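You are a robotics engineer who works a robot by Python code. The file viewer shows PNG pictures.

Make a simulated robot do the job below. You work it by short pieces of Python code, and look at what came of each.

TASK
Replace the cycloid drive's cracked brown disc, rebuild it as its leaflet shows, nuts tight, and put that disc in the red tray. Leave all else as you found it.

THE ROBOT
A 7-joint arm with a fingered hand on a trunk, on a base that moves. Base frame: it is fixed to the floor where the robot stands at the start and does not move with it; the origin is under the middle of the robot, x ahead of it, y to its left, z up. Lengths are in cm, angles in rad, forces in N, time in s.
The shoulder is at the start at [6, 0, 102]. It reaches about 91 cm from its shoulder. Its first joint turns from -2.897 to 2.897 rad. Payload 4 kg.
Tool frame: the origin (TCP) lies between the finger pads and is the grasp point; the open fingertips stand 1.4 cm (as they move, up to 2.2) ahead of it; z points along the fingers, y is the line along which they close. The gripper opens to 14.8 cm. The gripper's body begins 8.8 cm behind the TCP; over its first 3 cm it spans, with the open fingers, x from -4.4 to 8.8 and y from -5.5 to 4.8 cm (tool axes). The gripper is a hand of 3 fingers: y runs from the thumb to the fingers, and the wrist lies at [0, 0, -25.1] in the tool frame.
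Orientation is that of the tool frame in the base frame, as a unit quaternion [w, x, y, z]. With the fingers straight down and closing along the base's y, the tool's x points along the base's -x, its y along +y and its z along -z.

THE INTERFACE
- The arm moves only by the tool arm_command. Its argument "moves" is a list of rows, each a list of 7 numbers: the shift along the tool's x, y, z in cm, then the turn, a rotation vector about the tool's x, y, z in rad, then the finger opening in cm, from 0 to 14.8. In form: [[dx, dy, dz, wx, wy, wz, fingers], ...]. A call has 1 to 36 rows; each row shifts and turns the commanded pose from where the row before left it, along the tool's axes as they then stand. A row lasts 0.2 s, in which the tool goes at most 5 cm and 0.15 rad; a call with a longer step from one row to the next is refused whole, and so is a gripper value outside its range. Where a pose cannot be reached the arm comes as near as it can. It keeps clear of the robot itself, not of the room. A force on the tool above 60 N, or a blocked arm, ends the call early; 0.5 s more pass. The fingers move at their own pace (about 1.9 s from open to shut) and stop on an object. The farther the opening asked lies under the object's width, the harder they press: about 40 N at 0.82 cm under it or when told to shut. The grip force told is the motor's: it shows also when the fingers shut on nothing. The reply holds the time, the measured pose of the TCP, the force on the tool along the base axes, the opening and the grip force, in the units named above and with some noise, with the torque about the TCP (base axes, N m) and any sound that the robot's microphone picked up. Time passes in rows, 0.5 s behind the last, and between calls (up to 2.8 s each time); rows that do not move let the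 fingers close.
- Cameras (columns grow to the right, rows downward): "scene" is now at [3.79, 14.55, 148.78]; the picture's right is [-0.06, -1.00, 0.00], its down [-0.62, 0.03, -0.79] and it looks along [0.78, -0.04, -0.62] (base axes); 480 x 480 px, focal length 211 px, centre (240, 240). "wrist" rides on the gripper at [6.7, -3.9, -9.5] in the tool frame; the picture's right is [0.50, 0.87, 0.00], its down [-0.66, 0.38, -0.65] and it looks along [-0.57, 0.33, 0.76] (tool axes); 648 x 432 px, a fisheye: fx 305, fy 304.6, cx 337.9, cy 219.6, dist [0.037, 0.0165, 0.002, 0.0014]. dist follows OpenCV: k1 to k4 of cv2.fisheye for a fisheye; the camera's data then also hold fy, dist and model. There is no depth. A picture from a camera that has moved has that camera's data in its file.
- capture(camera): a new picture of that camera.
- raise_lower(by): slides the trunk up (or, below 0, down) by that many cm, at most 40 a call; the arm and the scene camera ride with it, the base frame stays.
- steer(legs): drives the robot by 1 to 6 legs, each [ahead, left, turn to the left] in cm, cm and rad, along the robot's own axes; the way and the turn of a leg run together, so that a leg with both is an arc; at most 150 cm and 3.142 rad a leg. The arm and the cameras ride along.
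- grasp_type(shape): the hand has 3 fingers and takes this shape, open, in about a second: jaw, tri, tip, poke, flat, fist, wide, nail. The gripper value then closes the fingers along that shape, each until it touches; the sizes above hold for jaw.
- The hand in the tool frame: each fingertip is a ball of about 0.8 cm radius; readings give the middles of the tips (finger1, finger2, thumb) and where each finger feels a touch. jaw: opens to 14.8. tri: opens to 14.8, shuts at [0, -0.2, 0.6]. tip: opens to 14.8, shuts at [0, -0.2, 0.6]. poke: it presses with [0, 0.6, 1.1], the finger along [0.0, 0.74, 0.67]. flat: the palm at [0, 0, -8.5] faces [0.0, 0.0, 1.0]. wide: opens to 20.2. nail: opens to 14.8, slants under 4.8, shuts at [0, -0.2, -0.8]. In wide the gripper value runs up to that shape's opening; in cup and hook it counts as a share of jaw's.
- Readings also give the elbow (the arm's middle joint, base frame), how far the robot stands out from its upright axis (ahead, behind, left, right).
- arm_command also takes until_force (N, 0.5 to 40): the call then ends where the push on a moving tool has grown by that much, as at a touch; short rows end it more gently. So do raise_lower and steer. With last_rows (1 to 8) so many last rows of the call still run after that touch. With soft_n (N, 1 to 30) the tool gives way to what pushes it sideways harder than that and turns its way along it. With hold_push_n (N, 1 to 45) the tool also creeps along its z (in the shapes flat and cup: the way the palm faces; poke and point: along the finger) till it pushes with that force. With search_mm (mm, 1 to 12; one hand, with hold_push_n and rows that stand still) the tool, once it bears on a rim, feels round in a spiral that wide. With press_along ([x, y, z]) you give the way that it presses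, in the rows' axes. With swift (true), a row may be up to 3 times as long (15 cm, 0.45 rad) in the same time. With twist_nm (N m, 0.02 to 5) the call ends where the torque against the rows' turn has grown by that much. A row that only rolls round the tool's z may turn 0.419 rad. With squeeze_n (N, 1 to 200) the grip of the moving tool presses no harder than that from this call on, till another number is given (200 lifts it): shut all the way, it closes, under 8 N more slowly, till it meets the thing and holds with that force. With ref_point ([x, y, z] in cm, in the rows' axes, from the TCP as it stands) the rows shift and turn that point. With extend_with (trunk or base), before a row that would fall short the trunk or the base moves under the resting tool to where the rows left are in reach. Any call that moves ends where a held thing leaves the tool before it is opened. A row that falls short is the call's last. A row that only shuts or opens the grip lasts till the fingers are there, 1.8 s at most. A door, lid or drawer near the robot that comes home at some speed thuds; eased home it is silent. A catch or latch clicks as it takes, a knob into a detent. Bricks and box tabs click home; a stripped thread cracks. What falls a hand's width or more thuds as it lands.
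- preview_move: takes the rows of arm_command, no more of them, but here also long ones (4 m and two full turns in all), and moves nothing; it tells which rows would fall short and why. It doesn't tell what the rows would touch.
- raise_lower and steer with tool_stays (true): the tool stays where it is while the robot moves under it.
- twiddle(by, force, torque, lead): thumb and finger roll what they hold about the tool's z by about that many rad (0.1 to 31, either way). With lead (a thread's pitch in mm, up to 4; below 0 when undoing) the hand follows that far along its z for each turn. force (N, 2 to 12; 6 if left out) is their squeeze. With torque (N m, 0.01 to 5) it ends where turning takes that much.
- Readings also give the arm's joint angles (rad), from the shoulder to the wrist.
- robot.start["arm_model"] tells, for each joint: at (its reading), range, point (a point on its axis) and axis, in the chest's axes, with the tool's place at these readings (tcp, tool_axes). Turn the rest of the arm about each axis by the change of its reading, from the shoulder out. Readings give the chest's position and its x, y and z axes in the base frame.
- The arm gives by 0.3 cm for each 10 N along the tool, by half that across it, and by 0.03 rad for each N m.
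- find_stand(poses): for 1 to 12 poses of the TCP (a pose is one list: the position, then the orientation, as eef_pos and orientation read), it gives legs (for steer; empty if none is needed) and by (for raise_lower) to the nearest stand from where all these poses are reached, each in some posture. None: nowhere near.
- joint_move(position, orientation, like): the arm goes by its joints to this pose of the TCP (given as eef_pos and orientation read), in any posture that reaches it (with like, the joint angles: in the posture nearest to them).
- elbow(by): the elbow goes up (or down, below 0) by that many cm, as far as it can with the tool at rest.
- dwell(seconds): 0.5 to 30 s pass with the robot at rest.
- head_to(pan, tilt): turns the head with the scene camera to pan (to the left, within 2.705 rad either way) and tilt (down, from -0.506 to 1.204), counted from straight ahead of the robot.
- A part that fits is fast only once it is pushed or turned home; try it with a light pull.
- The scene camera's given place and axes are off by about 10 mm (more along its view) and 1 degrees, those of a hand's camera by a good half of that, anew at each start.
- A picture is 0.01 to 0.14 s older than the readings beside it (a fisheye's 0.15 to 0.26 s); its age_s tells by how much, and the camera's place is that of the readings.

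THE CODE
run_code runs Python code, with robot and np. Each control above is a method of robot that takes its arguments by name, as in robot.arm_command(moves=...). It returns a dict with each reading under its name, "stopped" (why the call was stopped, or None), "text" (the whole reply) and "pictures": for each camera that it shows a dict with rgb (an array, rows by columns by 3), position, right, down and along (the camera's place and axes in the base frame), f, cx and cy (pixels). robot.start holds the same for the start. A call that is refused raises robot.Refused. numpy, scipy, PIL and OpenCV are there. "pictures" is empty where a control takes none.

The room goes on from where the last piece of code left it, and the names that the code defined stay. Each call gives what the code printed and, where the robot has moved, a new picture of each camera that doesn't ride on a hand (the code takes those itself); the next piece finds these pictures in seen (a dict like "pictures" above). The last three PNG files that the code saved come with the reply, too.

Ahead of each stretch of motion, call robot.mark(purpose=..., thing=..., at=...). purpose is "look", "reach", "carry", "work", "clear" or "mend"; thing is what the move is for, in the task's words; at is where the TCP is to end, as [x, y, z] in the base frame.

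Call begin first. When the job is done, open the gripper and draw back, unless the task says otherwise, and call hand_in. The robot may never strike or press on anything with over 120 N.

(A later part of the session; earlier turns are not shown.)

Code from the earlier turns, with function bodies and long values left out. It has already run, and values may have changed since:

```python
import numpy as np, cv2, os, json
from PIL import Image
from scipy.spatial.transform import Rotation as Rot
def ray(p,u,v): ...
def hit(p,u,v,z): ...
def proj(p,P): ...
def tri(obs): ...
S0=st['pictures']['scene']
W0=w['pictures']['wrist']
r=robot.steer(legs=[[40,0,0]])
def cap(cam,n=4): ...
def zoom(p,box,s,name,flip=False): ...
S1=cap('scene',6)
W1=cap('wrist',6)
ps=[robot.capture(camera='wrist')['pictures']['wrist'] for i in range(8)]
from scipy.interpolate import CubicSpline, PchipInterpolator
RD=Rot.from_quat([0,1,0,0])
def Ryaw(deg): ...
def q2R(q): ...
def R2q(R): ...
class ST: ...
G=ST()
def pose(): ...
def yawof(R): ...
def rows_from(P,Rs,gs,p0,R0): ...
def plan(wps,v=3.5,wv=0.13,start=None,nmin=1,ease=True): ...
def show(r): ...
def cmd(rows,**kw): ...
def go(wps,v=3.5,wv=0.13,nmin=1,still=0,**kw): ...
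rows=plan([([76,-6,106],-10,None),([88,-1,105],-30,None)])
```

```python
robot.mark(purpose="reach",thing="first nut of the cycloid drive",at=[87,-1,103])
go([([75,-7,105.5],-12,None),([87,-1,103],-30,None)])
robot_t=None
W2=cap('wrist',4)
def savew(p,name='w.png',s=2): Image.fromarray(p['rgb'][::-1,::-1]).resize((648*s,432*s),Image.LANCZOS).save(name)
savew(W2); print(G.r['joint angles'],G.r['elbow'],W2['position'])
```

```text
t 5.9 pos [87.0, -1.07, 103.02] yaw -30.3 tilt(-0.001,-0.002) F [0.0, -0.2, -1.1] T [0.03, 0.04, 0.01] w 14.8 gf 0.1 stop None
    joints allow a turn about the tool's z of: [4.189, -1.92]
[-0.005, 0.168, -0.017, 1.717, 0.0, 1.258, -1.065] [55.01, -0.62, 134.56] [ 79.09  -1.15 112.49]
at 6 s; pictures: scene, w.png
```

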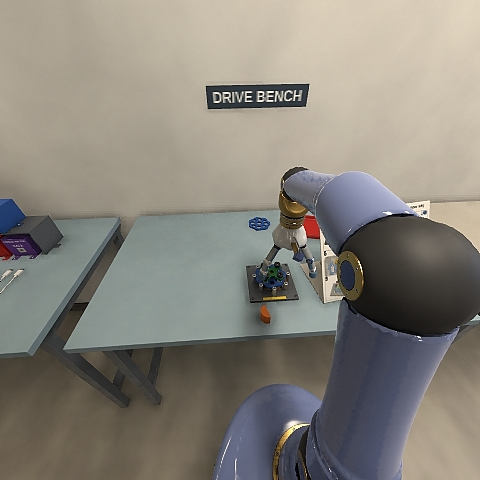

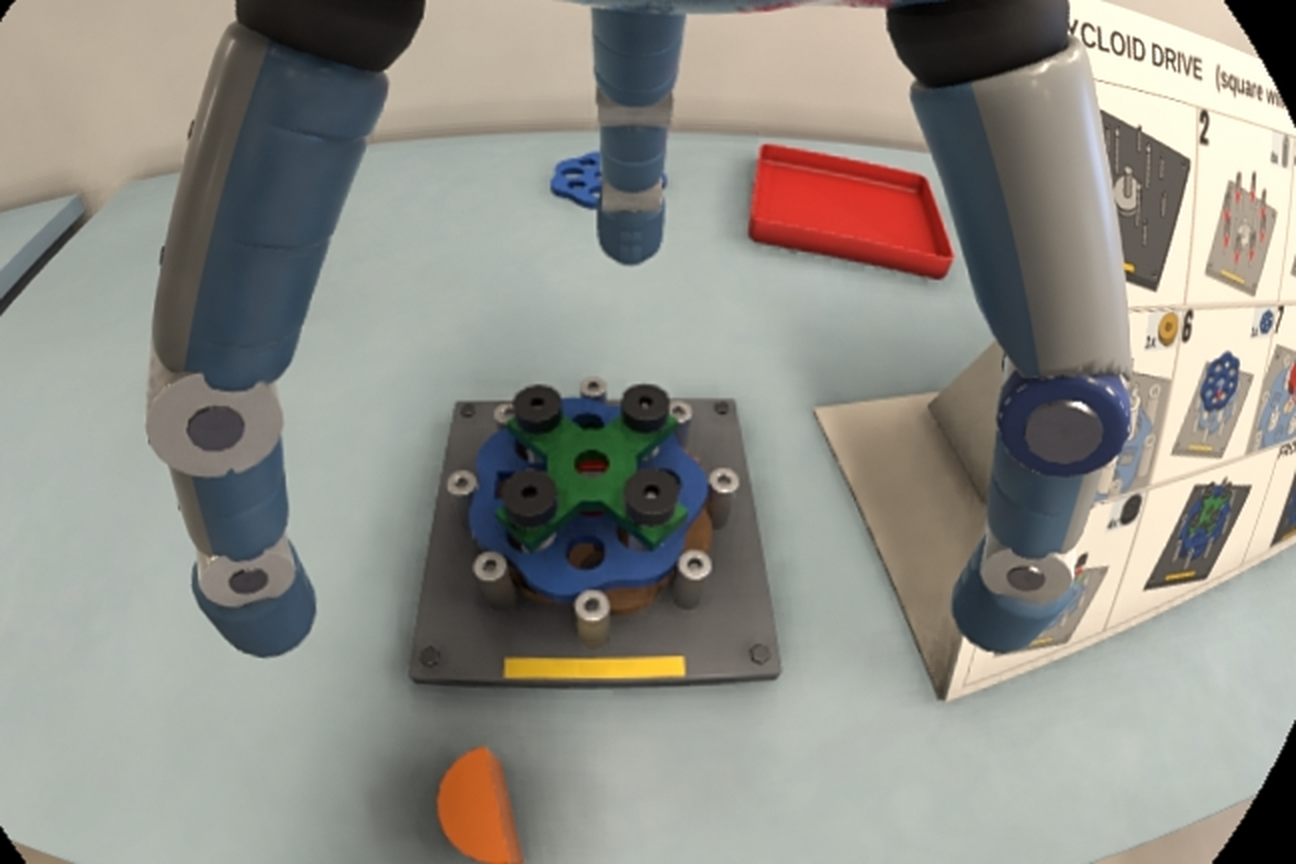

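```python
def uv2(X,Y): return 647.5-X/2,431.5-Y/2
def uvc(X,Y,box,s): return box[2]-0.5-X/s, box[3]-0.5-Y/s
b1=(280,220,480,380)
zoom(W2,(240,75,460,255),6,'a.png',True)
pairs={'nutFL':((612,291),(529,492)),'nutFR':((801,336),(651,492)),'nutBL':((737,207),(537,403)),'pinFL':((508,418),(490,565)),'pinF':((615,503),(592,604)),'pinFR':((835,511),(694,564)),
'boltFL':((340,572),(430,655)),'boltFR':((890,757),(759,653)),'boltBR':((1194,428),(721,407)),'cFR':((910,820),(779,672))}
for k,(a,b) in pairs.items():
    P,e=tri([(W1,*uvc(*a,b1,7)),(W2,*uv2(*b))]); print(k,np.round(P,2),e)
def ortho(p,z,c,half,res,grid=True):
    n=int(2*half/res)
    xs=c[0]+half-(np.arange(n)+0.5)*res; ys=c[1]+half-(np.arange(n)+0.5)*res
    X,Y=np.meshgrid(xs,ys,indexing='ij')
    uv=proj(p,np.stack([X,Y,np.full_like(X,z)],-1)).astype(np.float32)
    im=cv2.remap(p['rgb'],uv[...,0],uv[...,1],cv2.INTER_CUBIC)
    if grid:
        im=im.copy()
        for x in range(int(np.ceil(c[0]-half)),int(c[0]+half)+1):
            j=int((c[0]+half-x)/res); cv2.line(im,(0,j),(10,j),(255,0,0),1); cv2.putText(im,str(x),(12,j+4),0,0.4,(255,0,0),1)
        for y in range(int(np.ceil(c[1]-half)),int(c[1]+half)+1):
            j=int((c[1]+half-y)/res); cv2.line(im,(j,0),(j,10),(255,0,0),1); cv2.putText(im,str(y),(j-6,24),0,0.4,(255,0,0),1)
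    return im
Image.fromarray(ortho(W2,90.5,(95,0),10,0.02)).save('b.png')
```

```text
nutFL [92.48  2.34 92.73] [array([-0.9,  0.5]), array([ 1.1, -1.6])]
nutFR [92.57 -2.48 92.67] [array([-0.5,  0.4]), array([ 0.6, -1. ])]
nutBL [97.27  2.38 92.73] [array([-0.6,  0.4]), array([ 0.6, -1.1])]
pinFL [90.62  4.19 89.99] [array([-1.1,  0.5]), array([ 1.4, -1.7])]
pinF [ 8.897e+01 -8.000e-02  8.986e+01] [array([-1.2,  0.6]), array([ 1.4, -1.9])]
pinFR [90.82 -4.33 89.83] [array([-0.7,  0.5]), array([ 0.7, -1.2])]
boltFL [87.58  7.3  86.71] [array([-1.7,  0.6]), array([ 2.2, -2.4])]
boltFR [87.91 -7.38 86.49] [array([-1. ,  0.6]), array([ 1. , -1.6])]
boltBR [102.58  -7.2   86.65] [array([-0.4,  0.4]), array([ 0.3, -0.7])]
cFR [87.13 -8.34 85.81] [array([-1.3,  0.8]), array([ 1.2, -2. ])]
at 6 s; pictures: a.png, b.png
```

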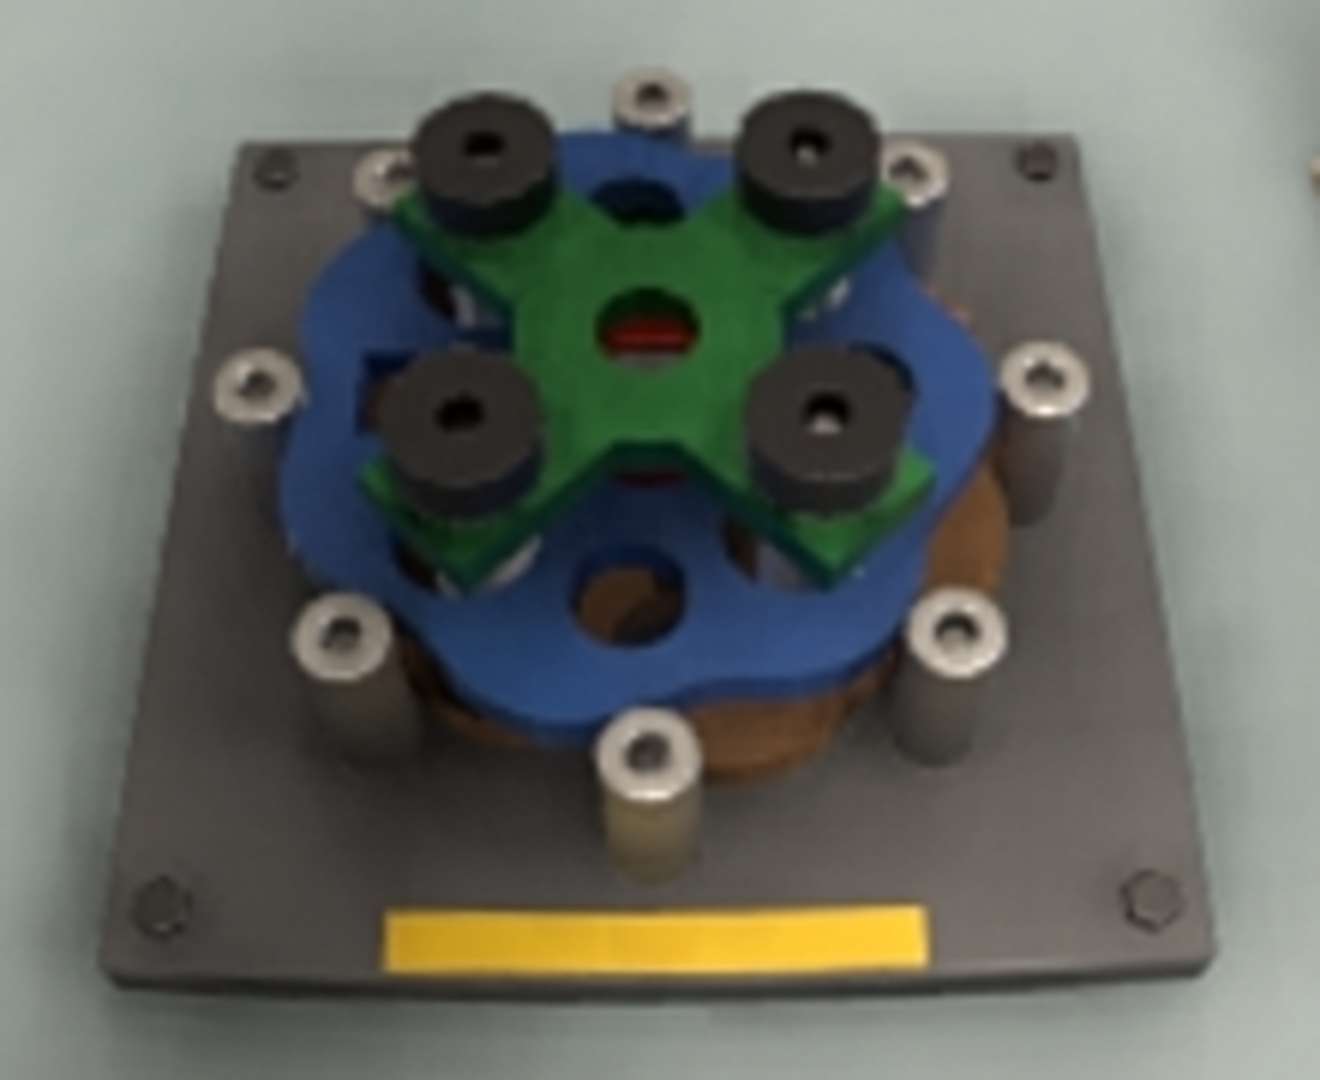

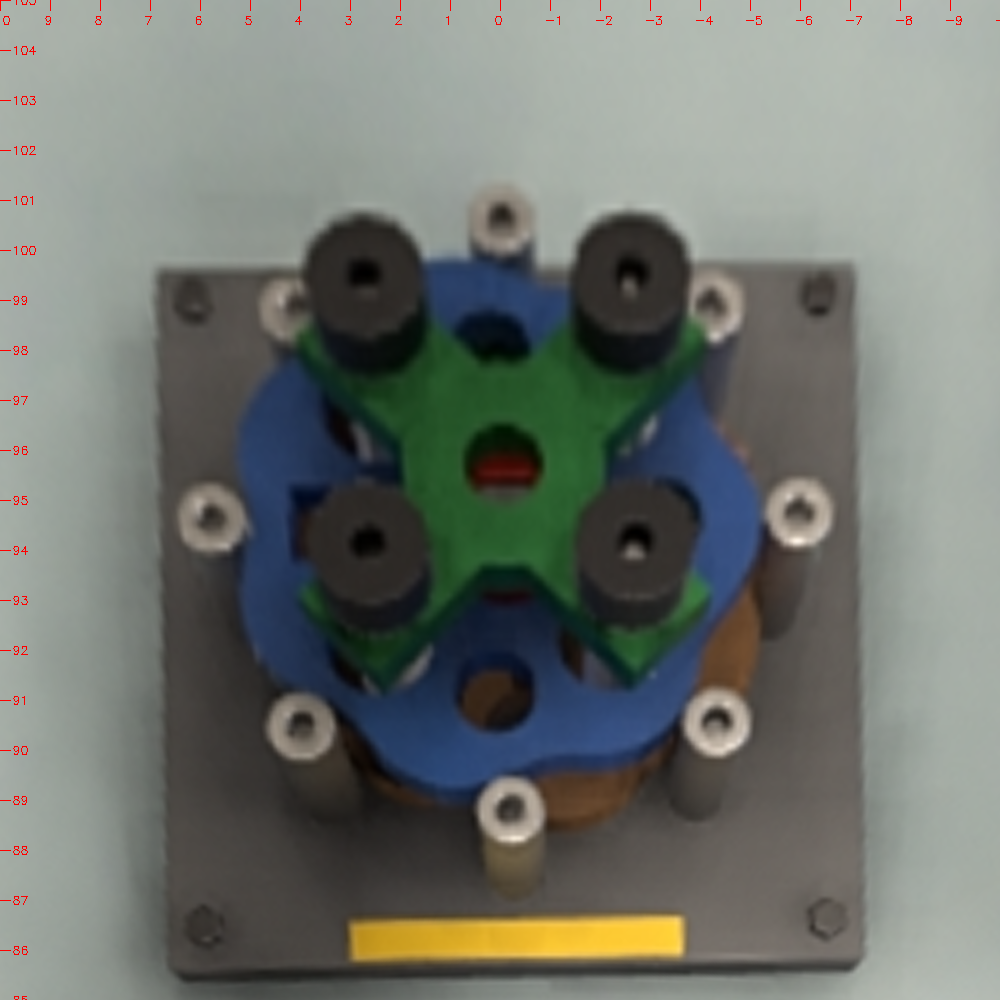

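```python
robot.mark(purpose="reach",thing="front-left nut",at=[92.5,2.35,96.5])
r=robot.grasp_type(shape='tip'); G.r=r; show(r); print(r['fingertips'])
go([([92.5,2.35,96.5],-75,4.2)],v=2.5,still=2)
print(G.r['fingertips'],G.r['joint angles'])
W3=cap('wrist',4); W3['r']=G.r; savew(W3)
```

```text
t 6.8 pos [86.98, -1.1, 103.01] yaw -30.3 tilt(-0.001,-0.002) F [-0.9, -0.2, 0.8] T [0.01, 0.0, 0.03] w 14.8 gf 0.0 stop None
[[7.08, 4.09, 0.61], [-7.13, 4.08, 0.62], [0.0, -8.19, 0.58]]
t 9.3 pos [92.58, 2.18, 96.39] yaw -74.7 tilt(0.000,0.000) F [0.3, 0.9, -0.2] T [-0.02, -0.02, 0.0] w 3.96 gf 0.0 stop None
    mean force: [0.16, 0.1, 0.01]
    joints allow a turn about the tool's z of: [4.014, -2.967]
[[1.66, 1.01, 0.29], [-1.78, 0.92, 0.32], [0.0, -2.71, 0.37]] [-0.133, 0.382, -0.089, 1.625, 0.037, 1.134, -0.246]
at 9 s; pictures: scene, w.png
```

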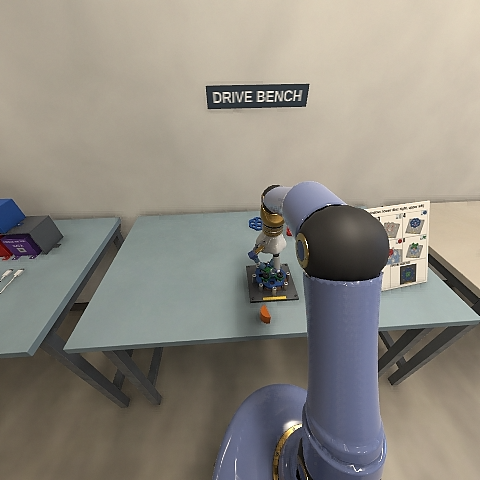

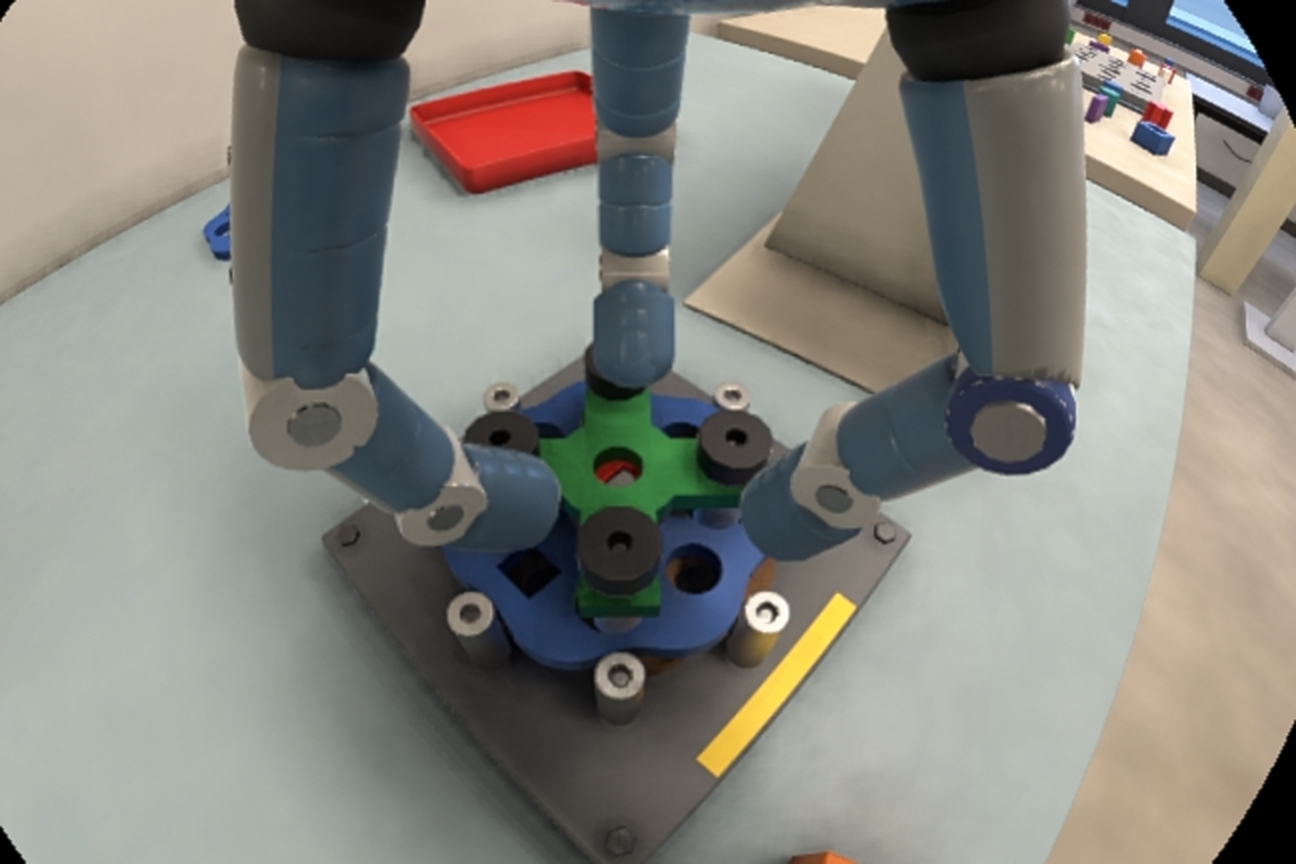

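```python
from scipy.optimize import least_squares, minimize
from scipy.ndimage import map_coordinates, gaussian_filter
CAL=np.zeros(6)  # rotation (cam axes), shift (cam axes)
def cal(p,c=None):
    c=CAL if c is None else c
    B=np.c_[p['right'],p['down'],p['along']]; U,_,Vt=np.linalg.svd(B); B=U@Vt
    B2=B@Rot.from_rotvec(c[:3]).as_matrix()
    q=dict(p); q['position']=p['position']+B@c[3:6]; q['right'],q['down'],q['along']=B2.T
    return q
def samp(p,P):
    uv=proj(p,P); im=p['rgb'].astype(np.float32)
    return np.stack([map_coordinates(im[...,k],[uv[...,1],uv[...,0]],order=1,mode='nearest') for k in range(3)],-1)
def fitring(p,c,z,rings,srch=0.5,d=0.05,angs=None):
    """rings: list of (radius, sign); sign +1: brighter inside, -1: darker inside, 0: any edge"""
    res=0.02;half=srch+max(r for r,s in rings)+0.3
    im=np.sqrt(ortho(p,z,c,half,res,False).astype(np.float32)); n=im.shape[0]
    a=np.linspace(0,2*np.pi,48,endpoint=False) if angs is None else np.radians(angs)
    def val(X,Y):
        I=(c[0]+half-X)/res-0.5;J=(c[1]+half-Y)/res-0.5
        return np.stack([map_coordinates(im[...,k],[I,J],order=1,mode='nearest') for k in range(3)],-1)
    def score(cx,cy):
        cx=np.asarray(cx)[...,None];cy=np.asarray(cy)[...,None];S=0
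        for r,s in rings:
            g=val(cx+(r-d)*np.cos(a),cy+(r-d)*np.sin(a))-val(cx+(r+d)*np.cos(a),cy+(r+d)*np.sin(a))
            g=np.linalg.norm(g,axis=-1) if s==0 else s*g.sum(-1)/1.7
            S=S+np.tanh(g/3).mean(-1)
        return S
    gx,gy=np.meshgrid(c[0]+np.arange(-srch,srch+.01,0.04),c[1]+np.arange(-srch,srch+.01,0.04))
    S=score(gx,gy);k=np.argmax(S);x0=np.array([gx.flat[k],gy.flat[k]])
    o=minimize(lambda x:-score(x[0],x[1]),x0,method='Nelder-Mead',options=dict(initial_simplex=[x0,x0+[.03,0],x0+[0,.03]],xatol=1e-3))
    return np.array([*o.x,z]),-o.fun
# drive model: cx,cy,yaw,Rpin,zpin,Rnut,znut,Rbolt,zbolt
DM=np.array([94.95,-0.05,0,6.0,89.9,3.4,92.7,7.35,86.6])
def feat(name,m=None):
    m=DM if m is None else m
    k=int(name[1:])
    if name[0]=='p': a=m[2]+k*np.pi/4; return np.array([m[0]+m[3]*np.cos(a),m[1]+m[3]*np.sin(a),m[4]])
    if name[0]=='n': a=m[2]+k*np.pi/2+np.pi/4; return np.array([m[0]+m[5]*np.cos(a),m[1]+m[5]*np.sin(a),m[6]])
    if name[0]=='b': a=m[2]+k*np.pi/2+np.pi/4; return np.array([m[0]+m[7]*2**.5*np.cos(a),m[1]+m[7]*2**.5*np.sin(a),m[8]])
# p0=back(+x) p2=left p4=front p6=right ; n0=BL n1=FL n2=FR n3=BR
OBS=[]
def addobs(p,names,srch=0.5,keep=True):
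    q=cal(p);tiles=[]
    for nm in names:
        f=feat(nm)
        rings={'p':[(0.65,1),(0.27,-1)],'n':[(1.1,0),(0.3,-1)],'b':[(0.42,0)]}[nm[0]]
        c,s=fitring(q,f[:2],f[2],rings,srch)
        uv=proj(q,c); 
        if keep: OBS.append((p,nm,uv))
        print(nm,np.round(c-f,2)[:2],round(s,2),end='; ')
        t=ortho(q,f[2],c,1.5,0.02,False).copy()
        for rr,_ in rings: cv2.circle(t,(75,75),int(rr/0.02),(0,255,0),1)
        cv2.putText(t,nm,(2,12),0,0.45,(255,0,0),1); tiles.append(t)
    print()
    return tiles
def sheet(tiles,name,nc=8):
    while len(tiles)%nc: tiles=tiles+[np.zeros_like(tiles[0])]
    Image.fromarray(np.vstack([np.hstack(tiles[i:i+nc]) for i in range(0,len(tiles),nc)])).save(name)
T=addobs(W1,['p3','p4','p5','n0','n1','n2'])+addobs(W2,['p0','p2','p3','p4','p5','p6','n0','n1','n2','n3','b0','b1','b2','b3'])+addobs(W3,['p0','p2','p3','p4','p6','n0','n1','n2','b0','b1','b2'])
sheet(T,'a.png')
```

```text
p3 [-0.26  0.02] 0.49; p4 [-0.33 -0.04] 0.83; p5 [-0.17 -0.15] 0.78; n0 [-0.12  0.09] 0.88; n1 [-0.19  0.07] 0.94; n2 [-0.1   0.03] 0.54; 
p0 [0.22 0.04] 0.86; p2 [ 0.08 -0.  ] 1.49; p3 [ 0.07 -0.08] 1.68; p4 [ 0.11 -0.15] 1.82; p5 [ 0.16 -0.12] 1.7; p6 [ 0.22 -0.07] 1.58; n0 [ 0.12 -0.02] 1.41; n1 [ 0.09 -0.09] 1.25; n2 [ 0.19 -0.12] 1.02; n3 [ 0.12 -0.02] 1.33; b0 [0.11 0.13] 0.34; b1 [ 0.22 -0.08] 0.37; b2 [ 0.46 -0.09] 0.44; b3 [0.32 0.11] 0.49; 
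p0 [-0.2   0.26] 1.04; p2 [-0.24  0.18] 1.87; p3 [-0.25  0.14] 1.72; p4 [-0.15  0.15] 1.65; p6 [-0.1   0.26] 1.29; n0 [-0.27  0.27] 1.54; n1 [-0.23  0.15] 1.3; n2 [-0.14  0.2 ] 1.62; b0 [-0.27  0.21] 0.46; b1 [-0.28  0.22] 0.42; b2 [0.08 0.2 ] 0.62;
at 9 s; pictures: a.png
```

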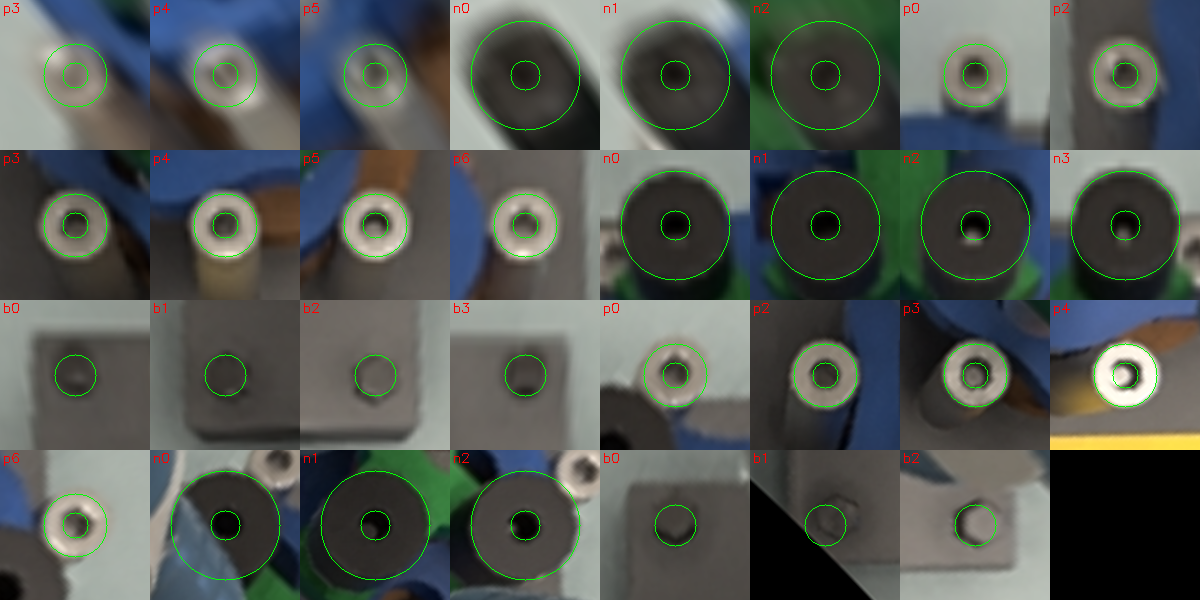

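```python
OBS=[o for o in OBS if o[1][0]!='b']
EXTRA=[]
def ba(verbose=True,sp=0.06,sr=0.002):
    global CAL,DM,VC
    views=[]
    for p,_,_ in OBS:
        if not any(p is v for v in views): views.append(p)
    idx=[[i for i,v in enumerate(views) if v is p][0] for p,_,_ in OBS]
    def res(x):
        c=x[:6];m=np.r_[x[6:13],DM[7:]];vc=x[13:].reshape(-1,6)
        qs=[cal(v,c+vc[i]) for i,v in enumerate(views)]
        out=[(proj(qs[i],feat(nm,m))-uv)/(0.4) for i,(p,nm,uv) in zip(idx,OBS)]
        out=[np.concatenate(out),c[:3]/0.008,c[3:]/0.4,(vc[:,:3]/sr).ravel(),(vc[:,3:]/sp).ravel()]
        for e in EXTRA: out.append(np.atleast_1d(e(c,m)))
        return np.concatenate(out)
    x0=np.r_[CAL,DM[:7],np.zeros(6*len(views))]
    o=least_squares(res,x0,loss='soft_l1',f_scale=2,x_scale=np.r_[[.01]*3,[.3]*3,[.1,.1,.01,.1,.1,.1,.1],np.tile([.003]*3+[.06]*3,len(views))])
    CAL=o.x[:6].copy();DM[:7]=o.x[6:13];VC=o.x[13:].reshape(-1,6)
    sd=np.sqrt(np.diag(np.linalg.inv(o.jac.T@o.jac)))
    if verbose:
        print('CAL',np.round(CAL,4),'\n sd',np.round(sd[:6],4));print('DM',np.round(DM,3),'\n sd',np.round(sd[6:13],3))
        print('rms px',np.sqrt(np.mean(o.fun[:2*len(OBS)]**2))*0.4); print(np.round(VC[:,3:],2).tolist())
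ba()
def tool2w(r,t): return np.array(r['eef_pos'])+q2R(r['orientation']).apply(t)
def drawball(im,q,P,rad,s,col):
    d=P-q['position'];L=np.linalg.norm(d);d/=L;a=np.cross(d,[0.3,0.2,1]);a/=np.linalg.norm(a);b=np.cross(d,a)
    t=np.linspace(0,2*np.pi,60);uv=proj(q,P+rad*(np.outer(np.cos(t),a)+np.outer(np.sin(t),b)))
    pts=np.c_[(647.5-uv[:,0])*s,(431.5-uv[:,1])*s]
    cv2.polylines(im,[np.round(pts*16).astype(np.int32)],True,col,1,cv2.LINE_AA,4)
def big(p,s=2): return np.array(Image.fromarray(p['rgb'][::-1,::-1]).resize((648*s,432*s),Image.LANCZOS))
W2['r']=G.log[0]
for p,nm in((W2,'a.png'),(W3,'b.png')):
    im=big(p,2)
    for t in p['r']['fingertips']:
        drawball(im,p,tool2w(p['r'],t),0.8,2,(255,0,0)); drawball(im,cal(p),tool2w(p['r'],t),0.8,2,(0,255,0))
    Image.fromarray(im).save(nm)
    R=q2R(p['r']['orientation']); print(R.inv().apply(p['position']-np.array(p['r']['eef_pos'])),R.inv().apply(p['along']))
```

```text
CAL [ 0.0028 -0.0081  0.0046  0.5549 -0.104  -0.0919] 
 sd [0.0029 0.0043 0.0046 0.1978 0.3085 0.3369]
DM [9.5191e+01 3.1300e-01 6.0000e-03 6.1620e+00 8.9371e+01 3.4800e+00
 9.2235e+01 7.3500e+00 8.6600e+01] 
 sd [0.147 0.159 0.006 0.057 0.445 0.034 0.436]
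rms px 0.21706266815004202
[[-0.02, 0.0, 0.01], [0.03, -0.02, -0.03], [0.0, 0.02, 0.02]]
[ 6.7863503  -4.07449028 -9.46569483] [-0.56741831  0.32602005  0.75616827]
[ 6.93889986 -3.96190216 -9.57      ] [-0.5654302   0.32854331  0.7565    ]
at 9 s; pictures: a.png, b.png
```

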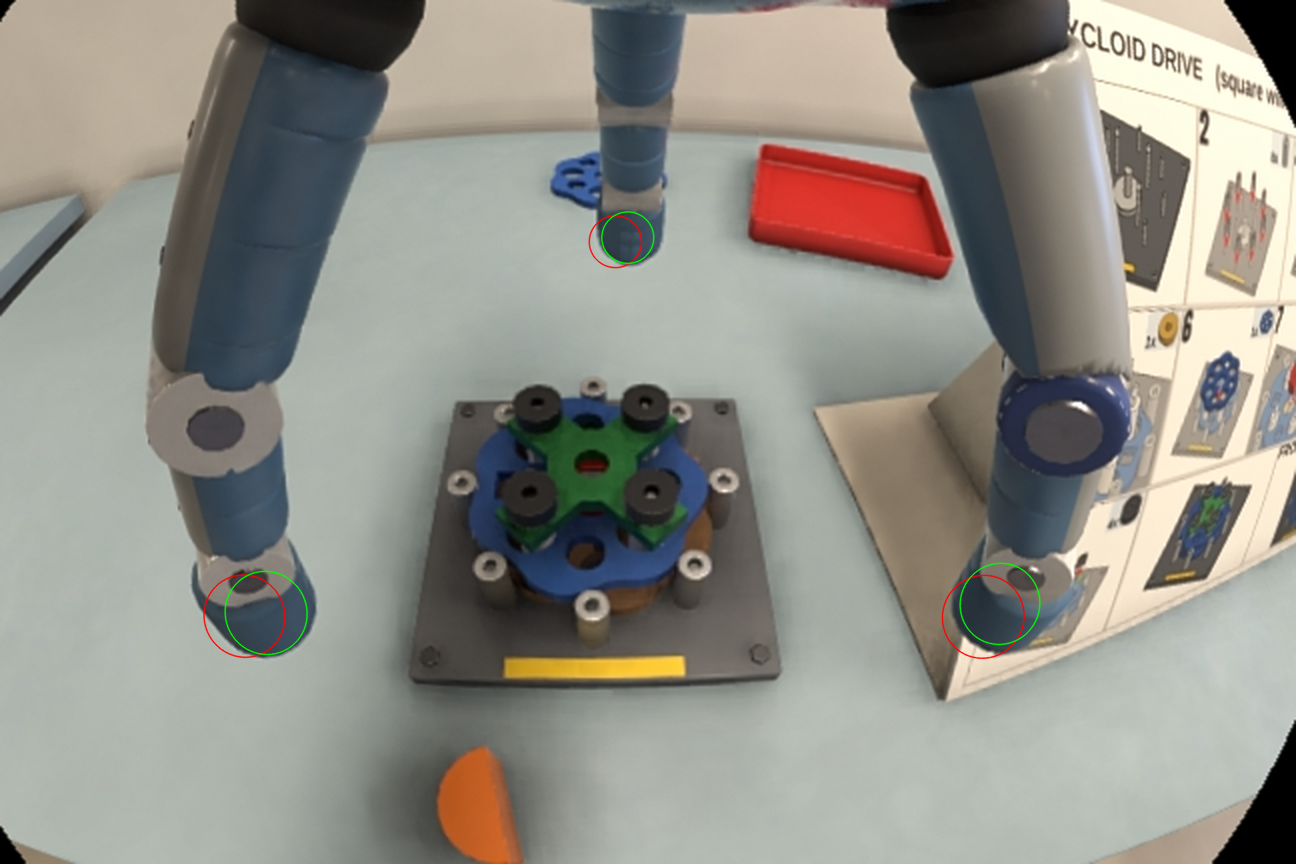

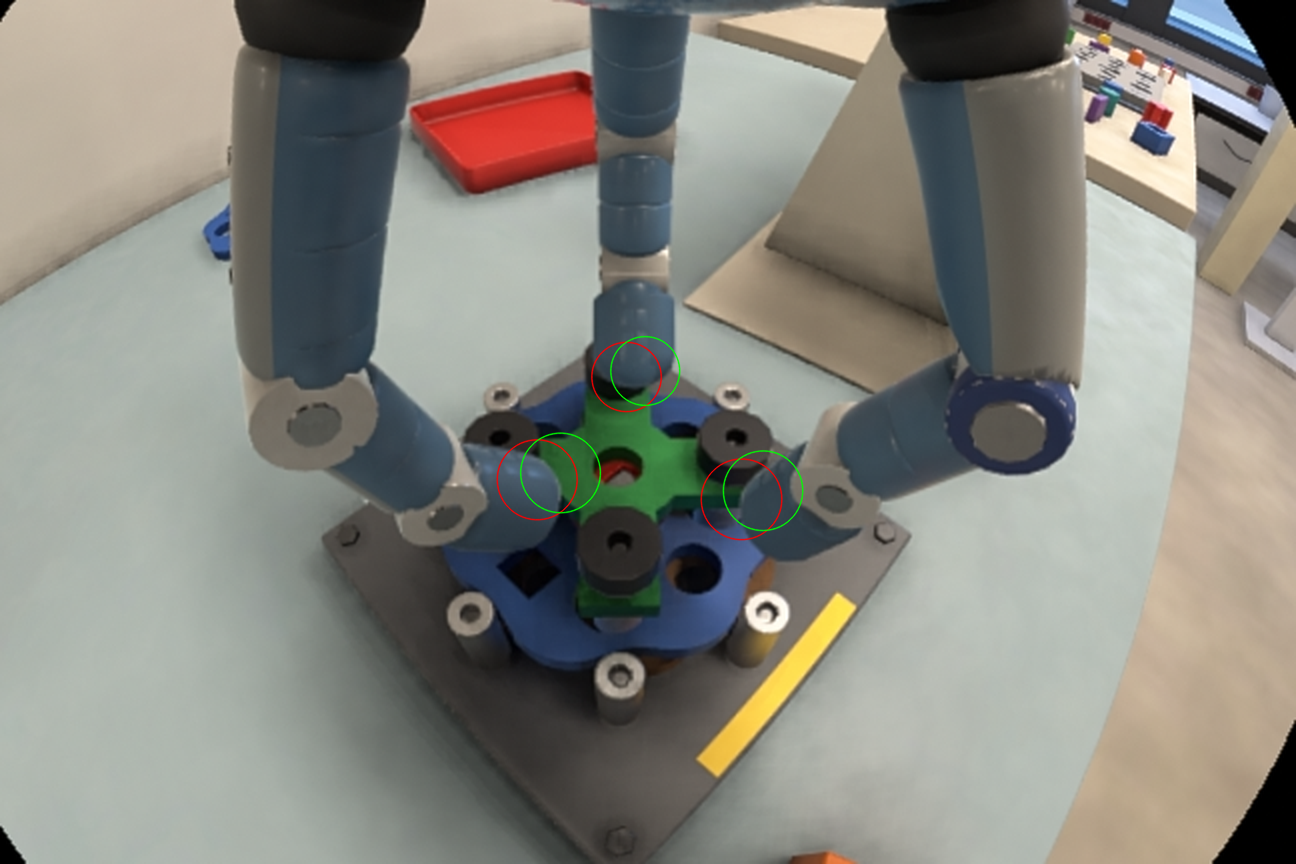

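```python
for i in range(3):
    r=robot.dwell(seconds=0.5); G.r=r
    p=robot.capture(camera='wrist')['pictures']['wrist']
    R=q2R(r['orientation'])
    print(r['clock'],r['eef_pos'],r['orientation'],r['width'],r['fingertips'],p['position'],p['along'],R.inv().apply(p['position']-np.array(r['eef_pos'])),r['chest position'],r['joint angles'])
print(W3['position'])
W3b=cap('wrist',3);W3b['r']=r
im=big(W3b,2)
for t in r['fingertips']: drawball(im,cal(W3b),tool2w(r,t),0.8,2,(0,255,0))
Image.fromarray(im).save('a.png')
```

```text
9.8 [92.58, 2.18, 96.39] [0.0, 0.607, 0.795, 0.0] 4.01 [[2.45, 1.39, 0.56], [-2.46, 1.4, 0.6], [-0.02, -2.96, 0.53]] [ 86.93   7.82 105.96] [ 0.4661 -0.4587 -0.7565] [ 6.92925313 -3.96453667 -9.57      ] [39.91, -0.17, 102.11] [-0.131, 0.382, -0.089, 1.625, 0.037, 1.136, -0.246]
10.3 [92.58, 2.18, 96.39] [0.0, 0.607, 0.795, 0.0] 4.01 [[2.51, 1.36, 0.62], [-2.53, 1.48, 0.67], [-0.02, -2.96, 0.53]] [ 86.93   7.82 105.96] [ 0.4661 -0.4587 -0.7565] [ 6.92925313 -3.96453667 -9.57      ] [39.91, -0.17, 102.11] [-0.131, 0.382, -0.089, 1.625, 0.037, 1.136, -0.246]
10.8 [92.58, 2.18, 96.39] [0.0, 0.607, 0.795, 0.0] 4.01 [[2.51, 1.36, 0.62], [-2.53, 1.48, 0.67], [-0.02, -2.96, 0.53]] [ 86.93   7.82 105.96] [ 0.4661 -0.4587 -0.7565] [ 6.92925313 -3.96453667 -9.57      ] [39.91, -0.17, 102.11] [-0.131, 0.382, -0.089, 1.625, 0.037, 1.136, -0.246]
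[ 86.93   7.83 105.96]
at 11 s; pictures: scene, a.png
```

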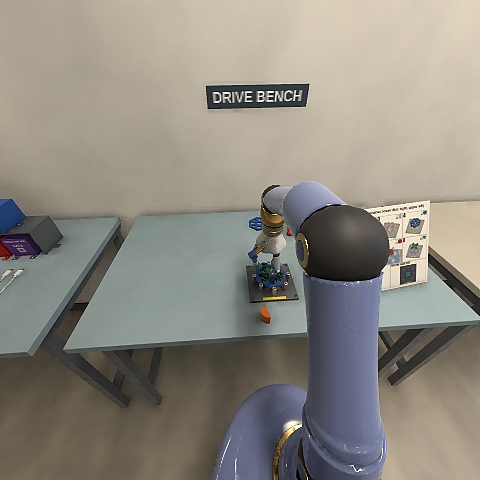

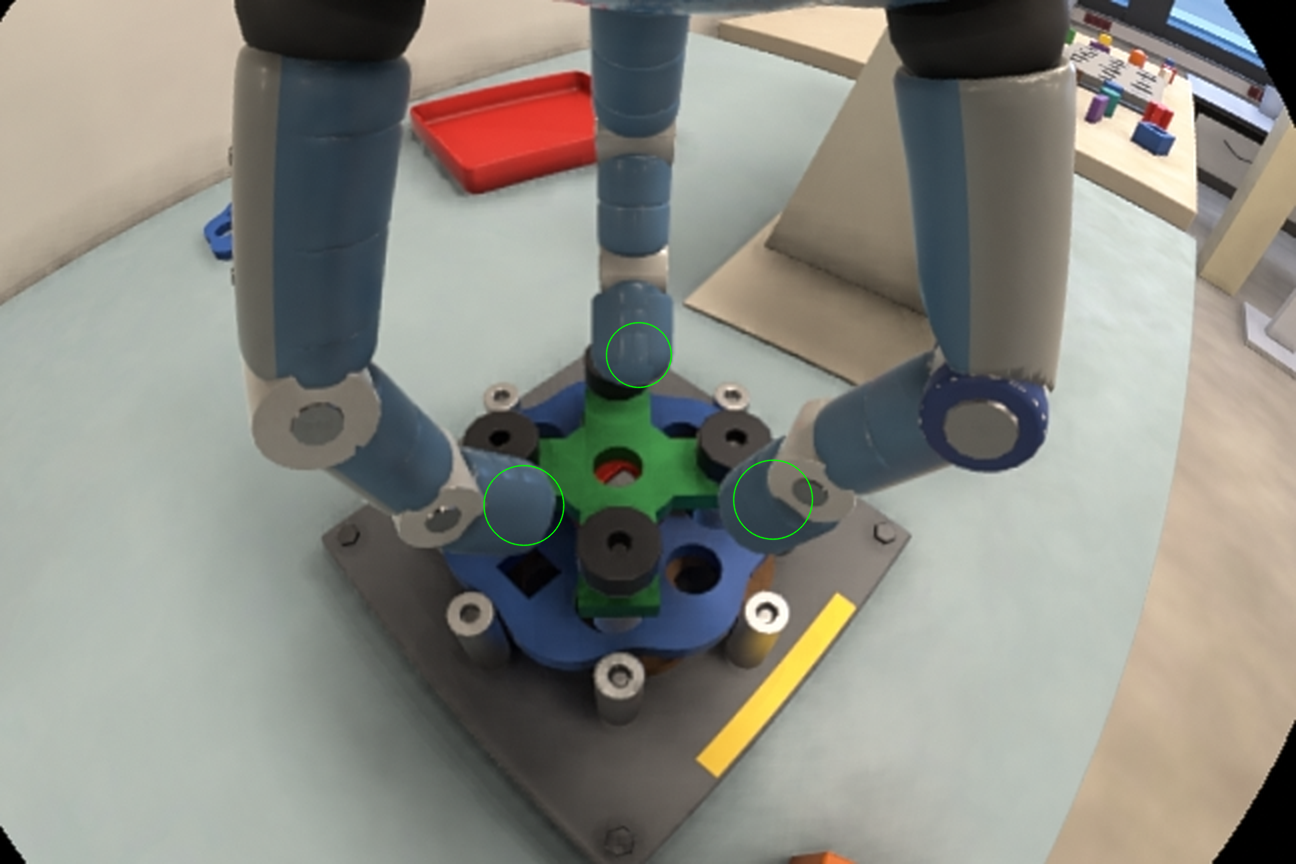

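```python
CP0=np.array([6.72,-3.88,-9.5]); 
_a=np.array([-0.5669,0.3273,0.756]);_r=np.array([0.5,0.8660,0]);CB0=np.c_[_r,np.cross(_a,_r),_a]
def tcp_of(p):
    B=np.c_[p['right'],p['down'],p['along']]; R=Rot.from_matrix(B@np.linalg.inv(CB0))
    return p['position']-R.apply(CP0),R
def vc(p):
    """calibrated camera, with the view's own correction from the bundle fit"""
    views=[]
    for q,_,_ in OBS:
        if not any(q is v for v in views): views.append(q)
    for i,v in enumerate(views):
        if v is p and i<len(VC): return cal(p,CAL+VC[i])
    return cal(p)
for p in (W0,W1,W2,W3): 
    t,R=tcp_of(p);print(np.round(t,2),round(yawof(R),2),np.round(R.apply([0,0,1]),4))
def circ(c,r,z,n=72): t=np.linspace(0,2*np.pi,n); return np.c_[c[0]+r*np.cos(t),c[1]+r*np.sin(t),np.full(n,z)]
def over(q,curves,box=None,s=5,name='a.png'):
    """box in flipped 1x pixels"""
    im=Image.fromarray(q['rgb'][::-1,::-1])
    if box is None:
        uv=proj(q,np.vstack([c for c,_ in curves]));X=647.5-uv[:,0];Y=431.5-uv[:,1]
        box=(max(int(X.min())-15,0),max(int(Y.min())-15,0),min(int(X.max())+15,648),min(int(Y.max())+15,432))
    im=im.crop(box);im=im.resize((im.width*s,im.height*s),Image.BICUBIC)
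    im=(255*(np.array(im)/255.)**0.7).astype(np.uint8)
    for C,col in curves:
        uv=proj(q,C);pts=np.c_[(647.5-uv[:,0]-box[0])*s-.5,(431.5-uv[:,1]-box[1])*s-.5]
        cv2.polylines(im,[np.round(pts*16).astype(np.int32)],False,col,1,cv2.LINE_AA,4)
    if name: Image.fromarray(im).save(name)
    return im,box
RED,GRN,YEL,CYA,MAG=(255,0,0),(0,255,0),(255,255,0),(0,255,255),(255,0,255)
cv=[]
for k in range(4):
    f=feat('n%d'%k); cv+=[(circ(f,1.12,f[2]),GRN),(circ(f,1.12,f[2]-1.0),RED)]
for k in range(8):
    f=feat('p%d'%k); cv+=[(circ(f,0.67,f[2]),GRN),(circ(f,0.67,f[2]-3.2),RED)]
over(vc(W2),cv,s=7,name='a.png');over(vc(W3),cv,s=6,name='b.png');
```

```text
[ 26.54 -21.27 104.61] -0.02 [ 1.e-04 -1.e-04 -1.e+00]
[ 66.08 -21.8  104.62] -0.68 [ 1.7e-03 -9.0e-04 -1.0e+00]
[ 86.84  -1.22 102.98] -30.34 [-8.0e-04 -2.6e-03 -1.0e+00]
[92.45  2.39 96.45] -74.63 [ 1.0e-04  1.2e-03 -1.0e+00]
at 11 s; pictures: a.png, b.png
```

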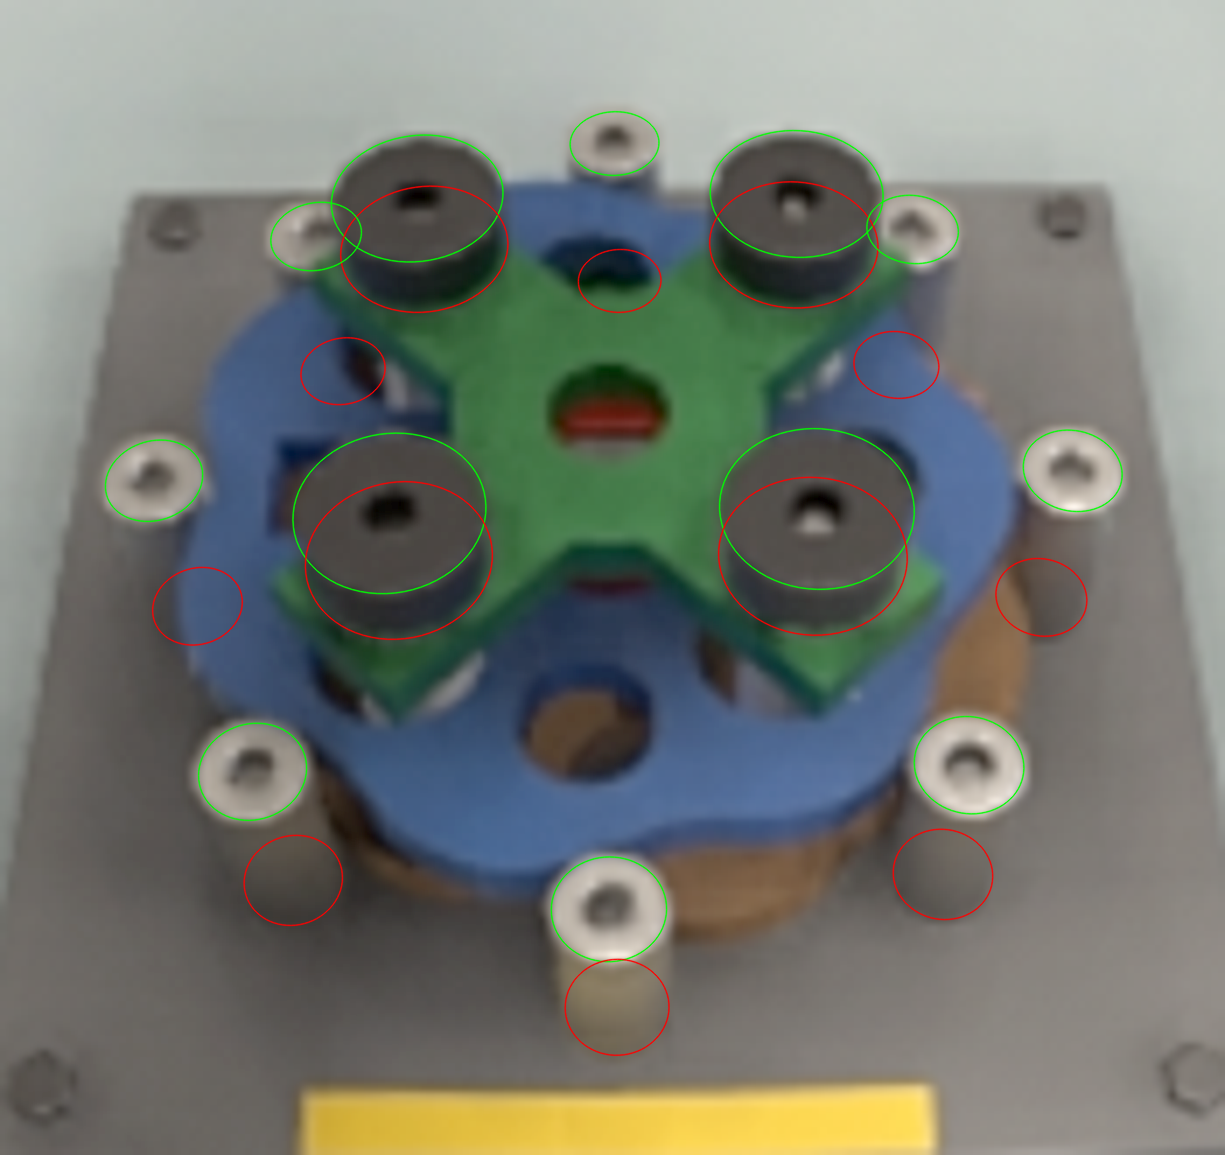

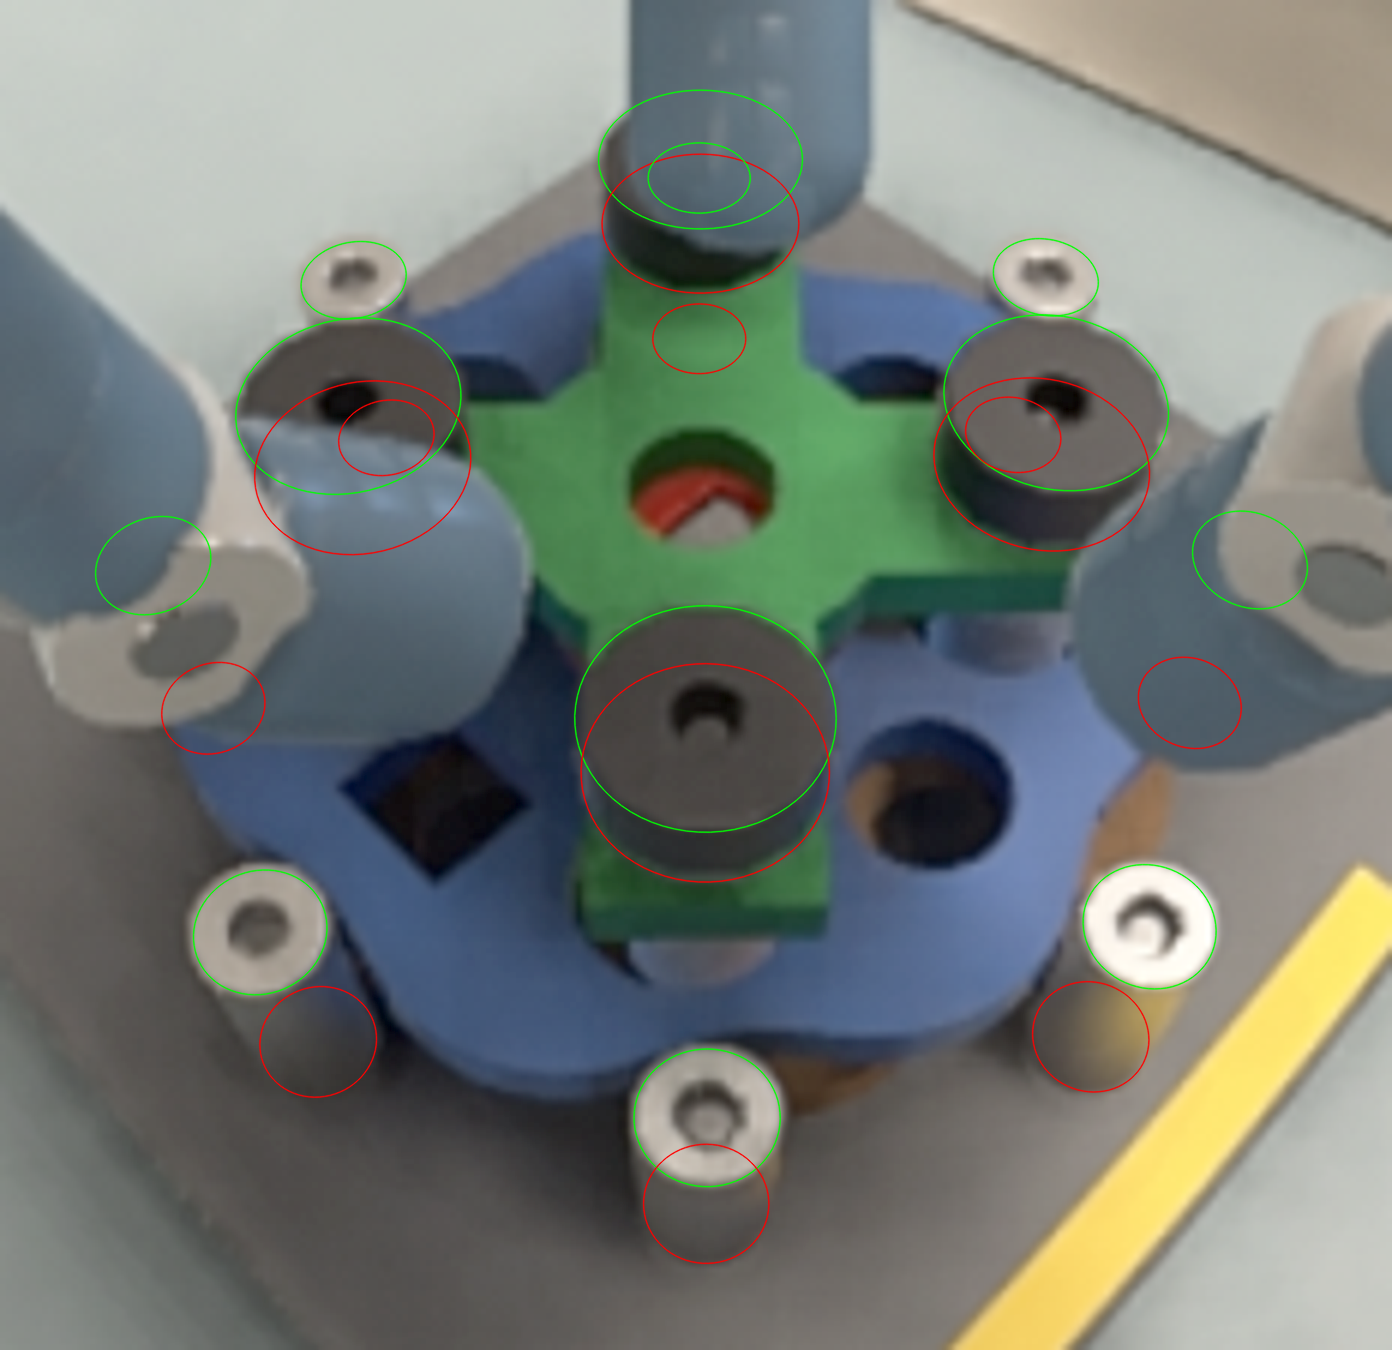

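```python
def pose():
    return tcp_of(robot.capture(camera='wrist')['pictures']['wrist'])
def show(r):
    t,R=pose(); z=R.apply([0,0,1])
    print('t',r['clock'],'tcp',np.round(t,2).tolist(),'(read',r['eef_pos'],') yaw %.1f tilt(%.3f,%.3f)'%(yawof(R),z[0],z[1]),'F',r['force'],'T',r['torque'],'w',r['width'],'gf',r['gripper_force'],'stop',r['stopped'])
    print('    tips',r['fingertips'])
    known=('clock','eef_pos','orientation','force','torque','width','gripper_force','shape','fingertips','joint angles','elbow','trunk travel left (down, up)','robot x, y, heading','stands out','chest position','chest axes','head pan, tilt',"joints allow a turn about the tool's z of")
    for l in r['text'].split('\n'):
        if l.split(':')[0] not in known: print('   ',l)
def down(n,step,g=None): return [[0,0,step,0,0,0,G.grip if g is None else g]]*n
def still(n,g=None): return [[0,0,0,0,0,0,G.grip if g is None else g]]*n
def look(n=3):
    p=cap('wrist',n);p['r']=G.r;return p
f=feat('n1')
robot.mark(purpose="reach",thing="front-left nut",at=[f[0],f[1],92.7])
rows=plan([([f[0],f[1],95.0],-75,None),([f[0],f[1],93.4],-75,None)],v=0.5,ease=False)+down(13,0.1)
cmd(rows,until_force=2.5)
W4=look();savew(W4)
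```

```text
t 14.9 tcp [92.65, 2.88, 92.19] (read [92.92, 2.71, 92.19] ) yaw -75.1 tilt(-0.000,-0.000) F [-0.5, -0.4, 0.3] T [-0.02, -0.02, 0.02] w 4.04 gf 0.1 stop None
    tips [[2.51, 1.36, 0.62], [-2.6, 1.46, 0.67], [-0.02, -2.96, 0.53]]
at 15 s; pictures: scene, w.png
```

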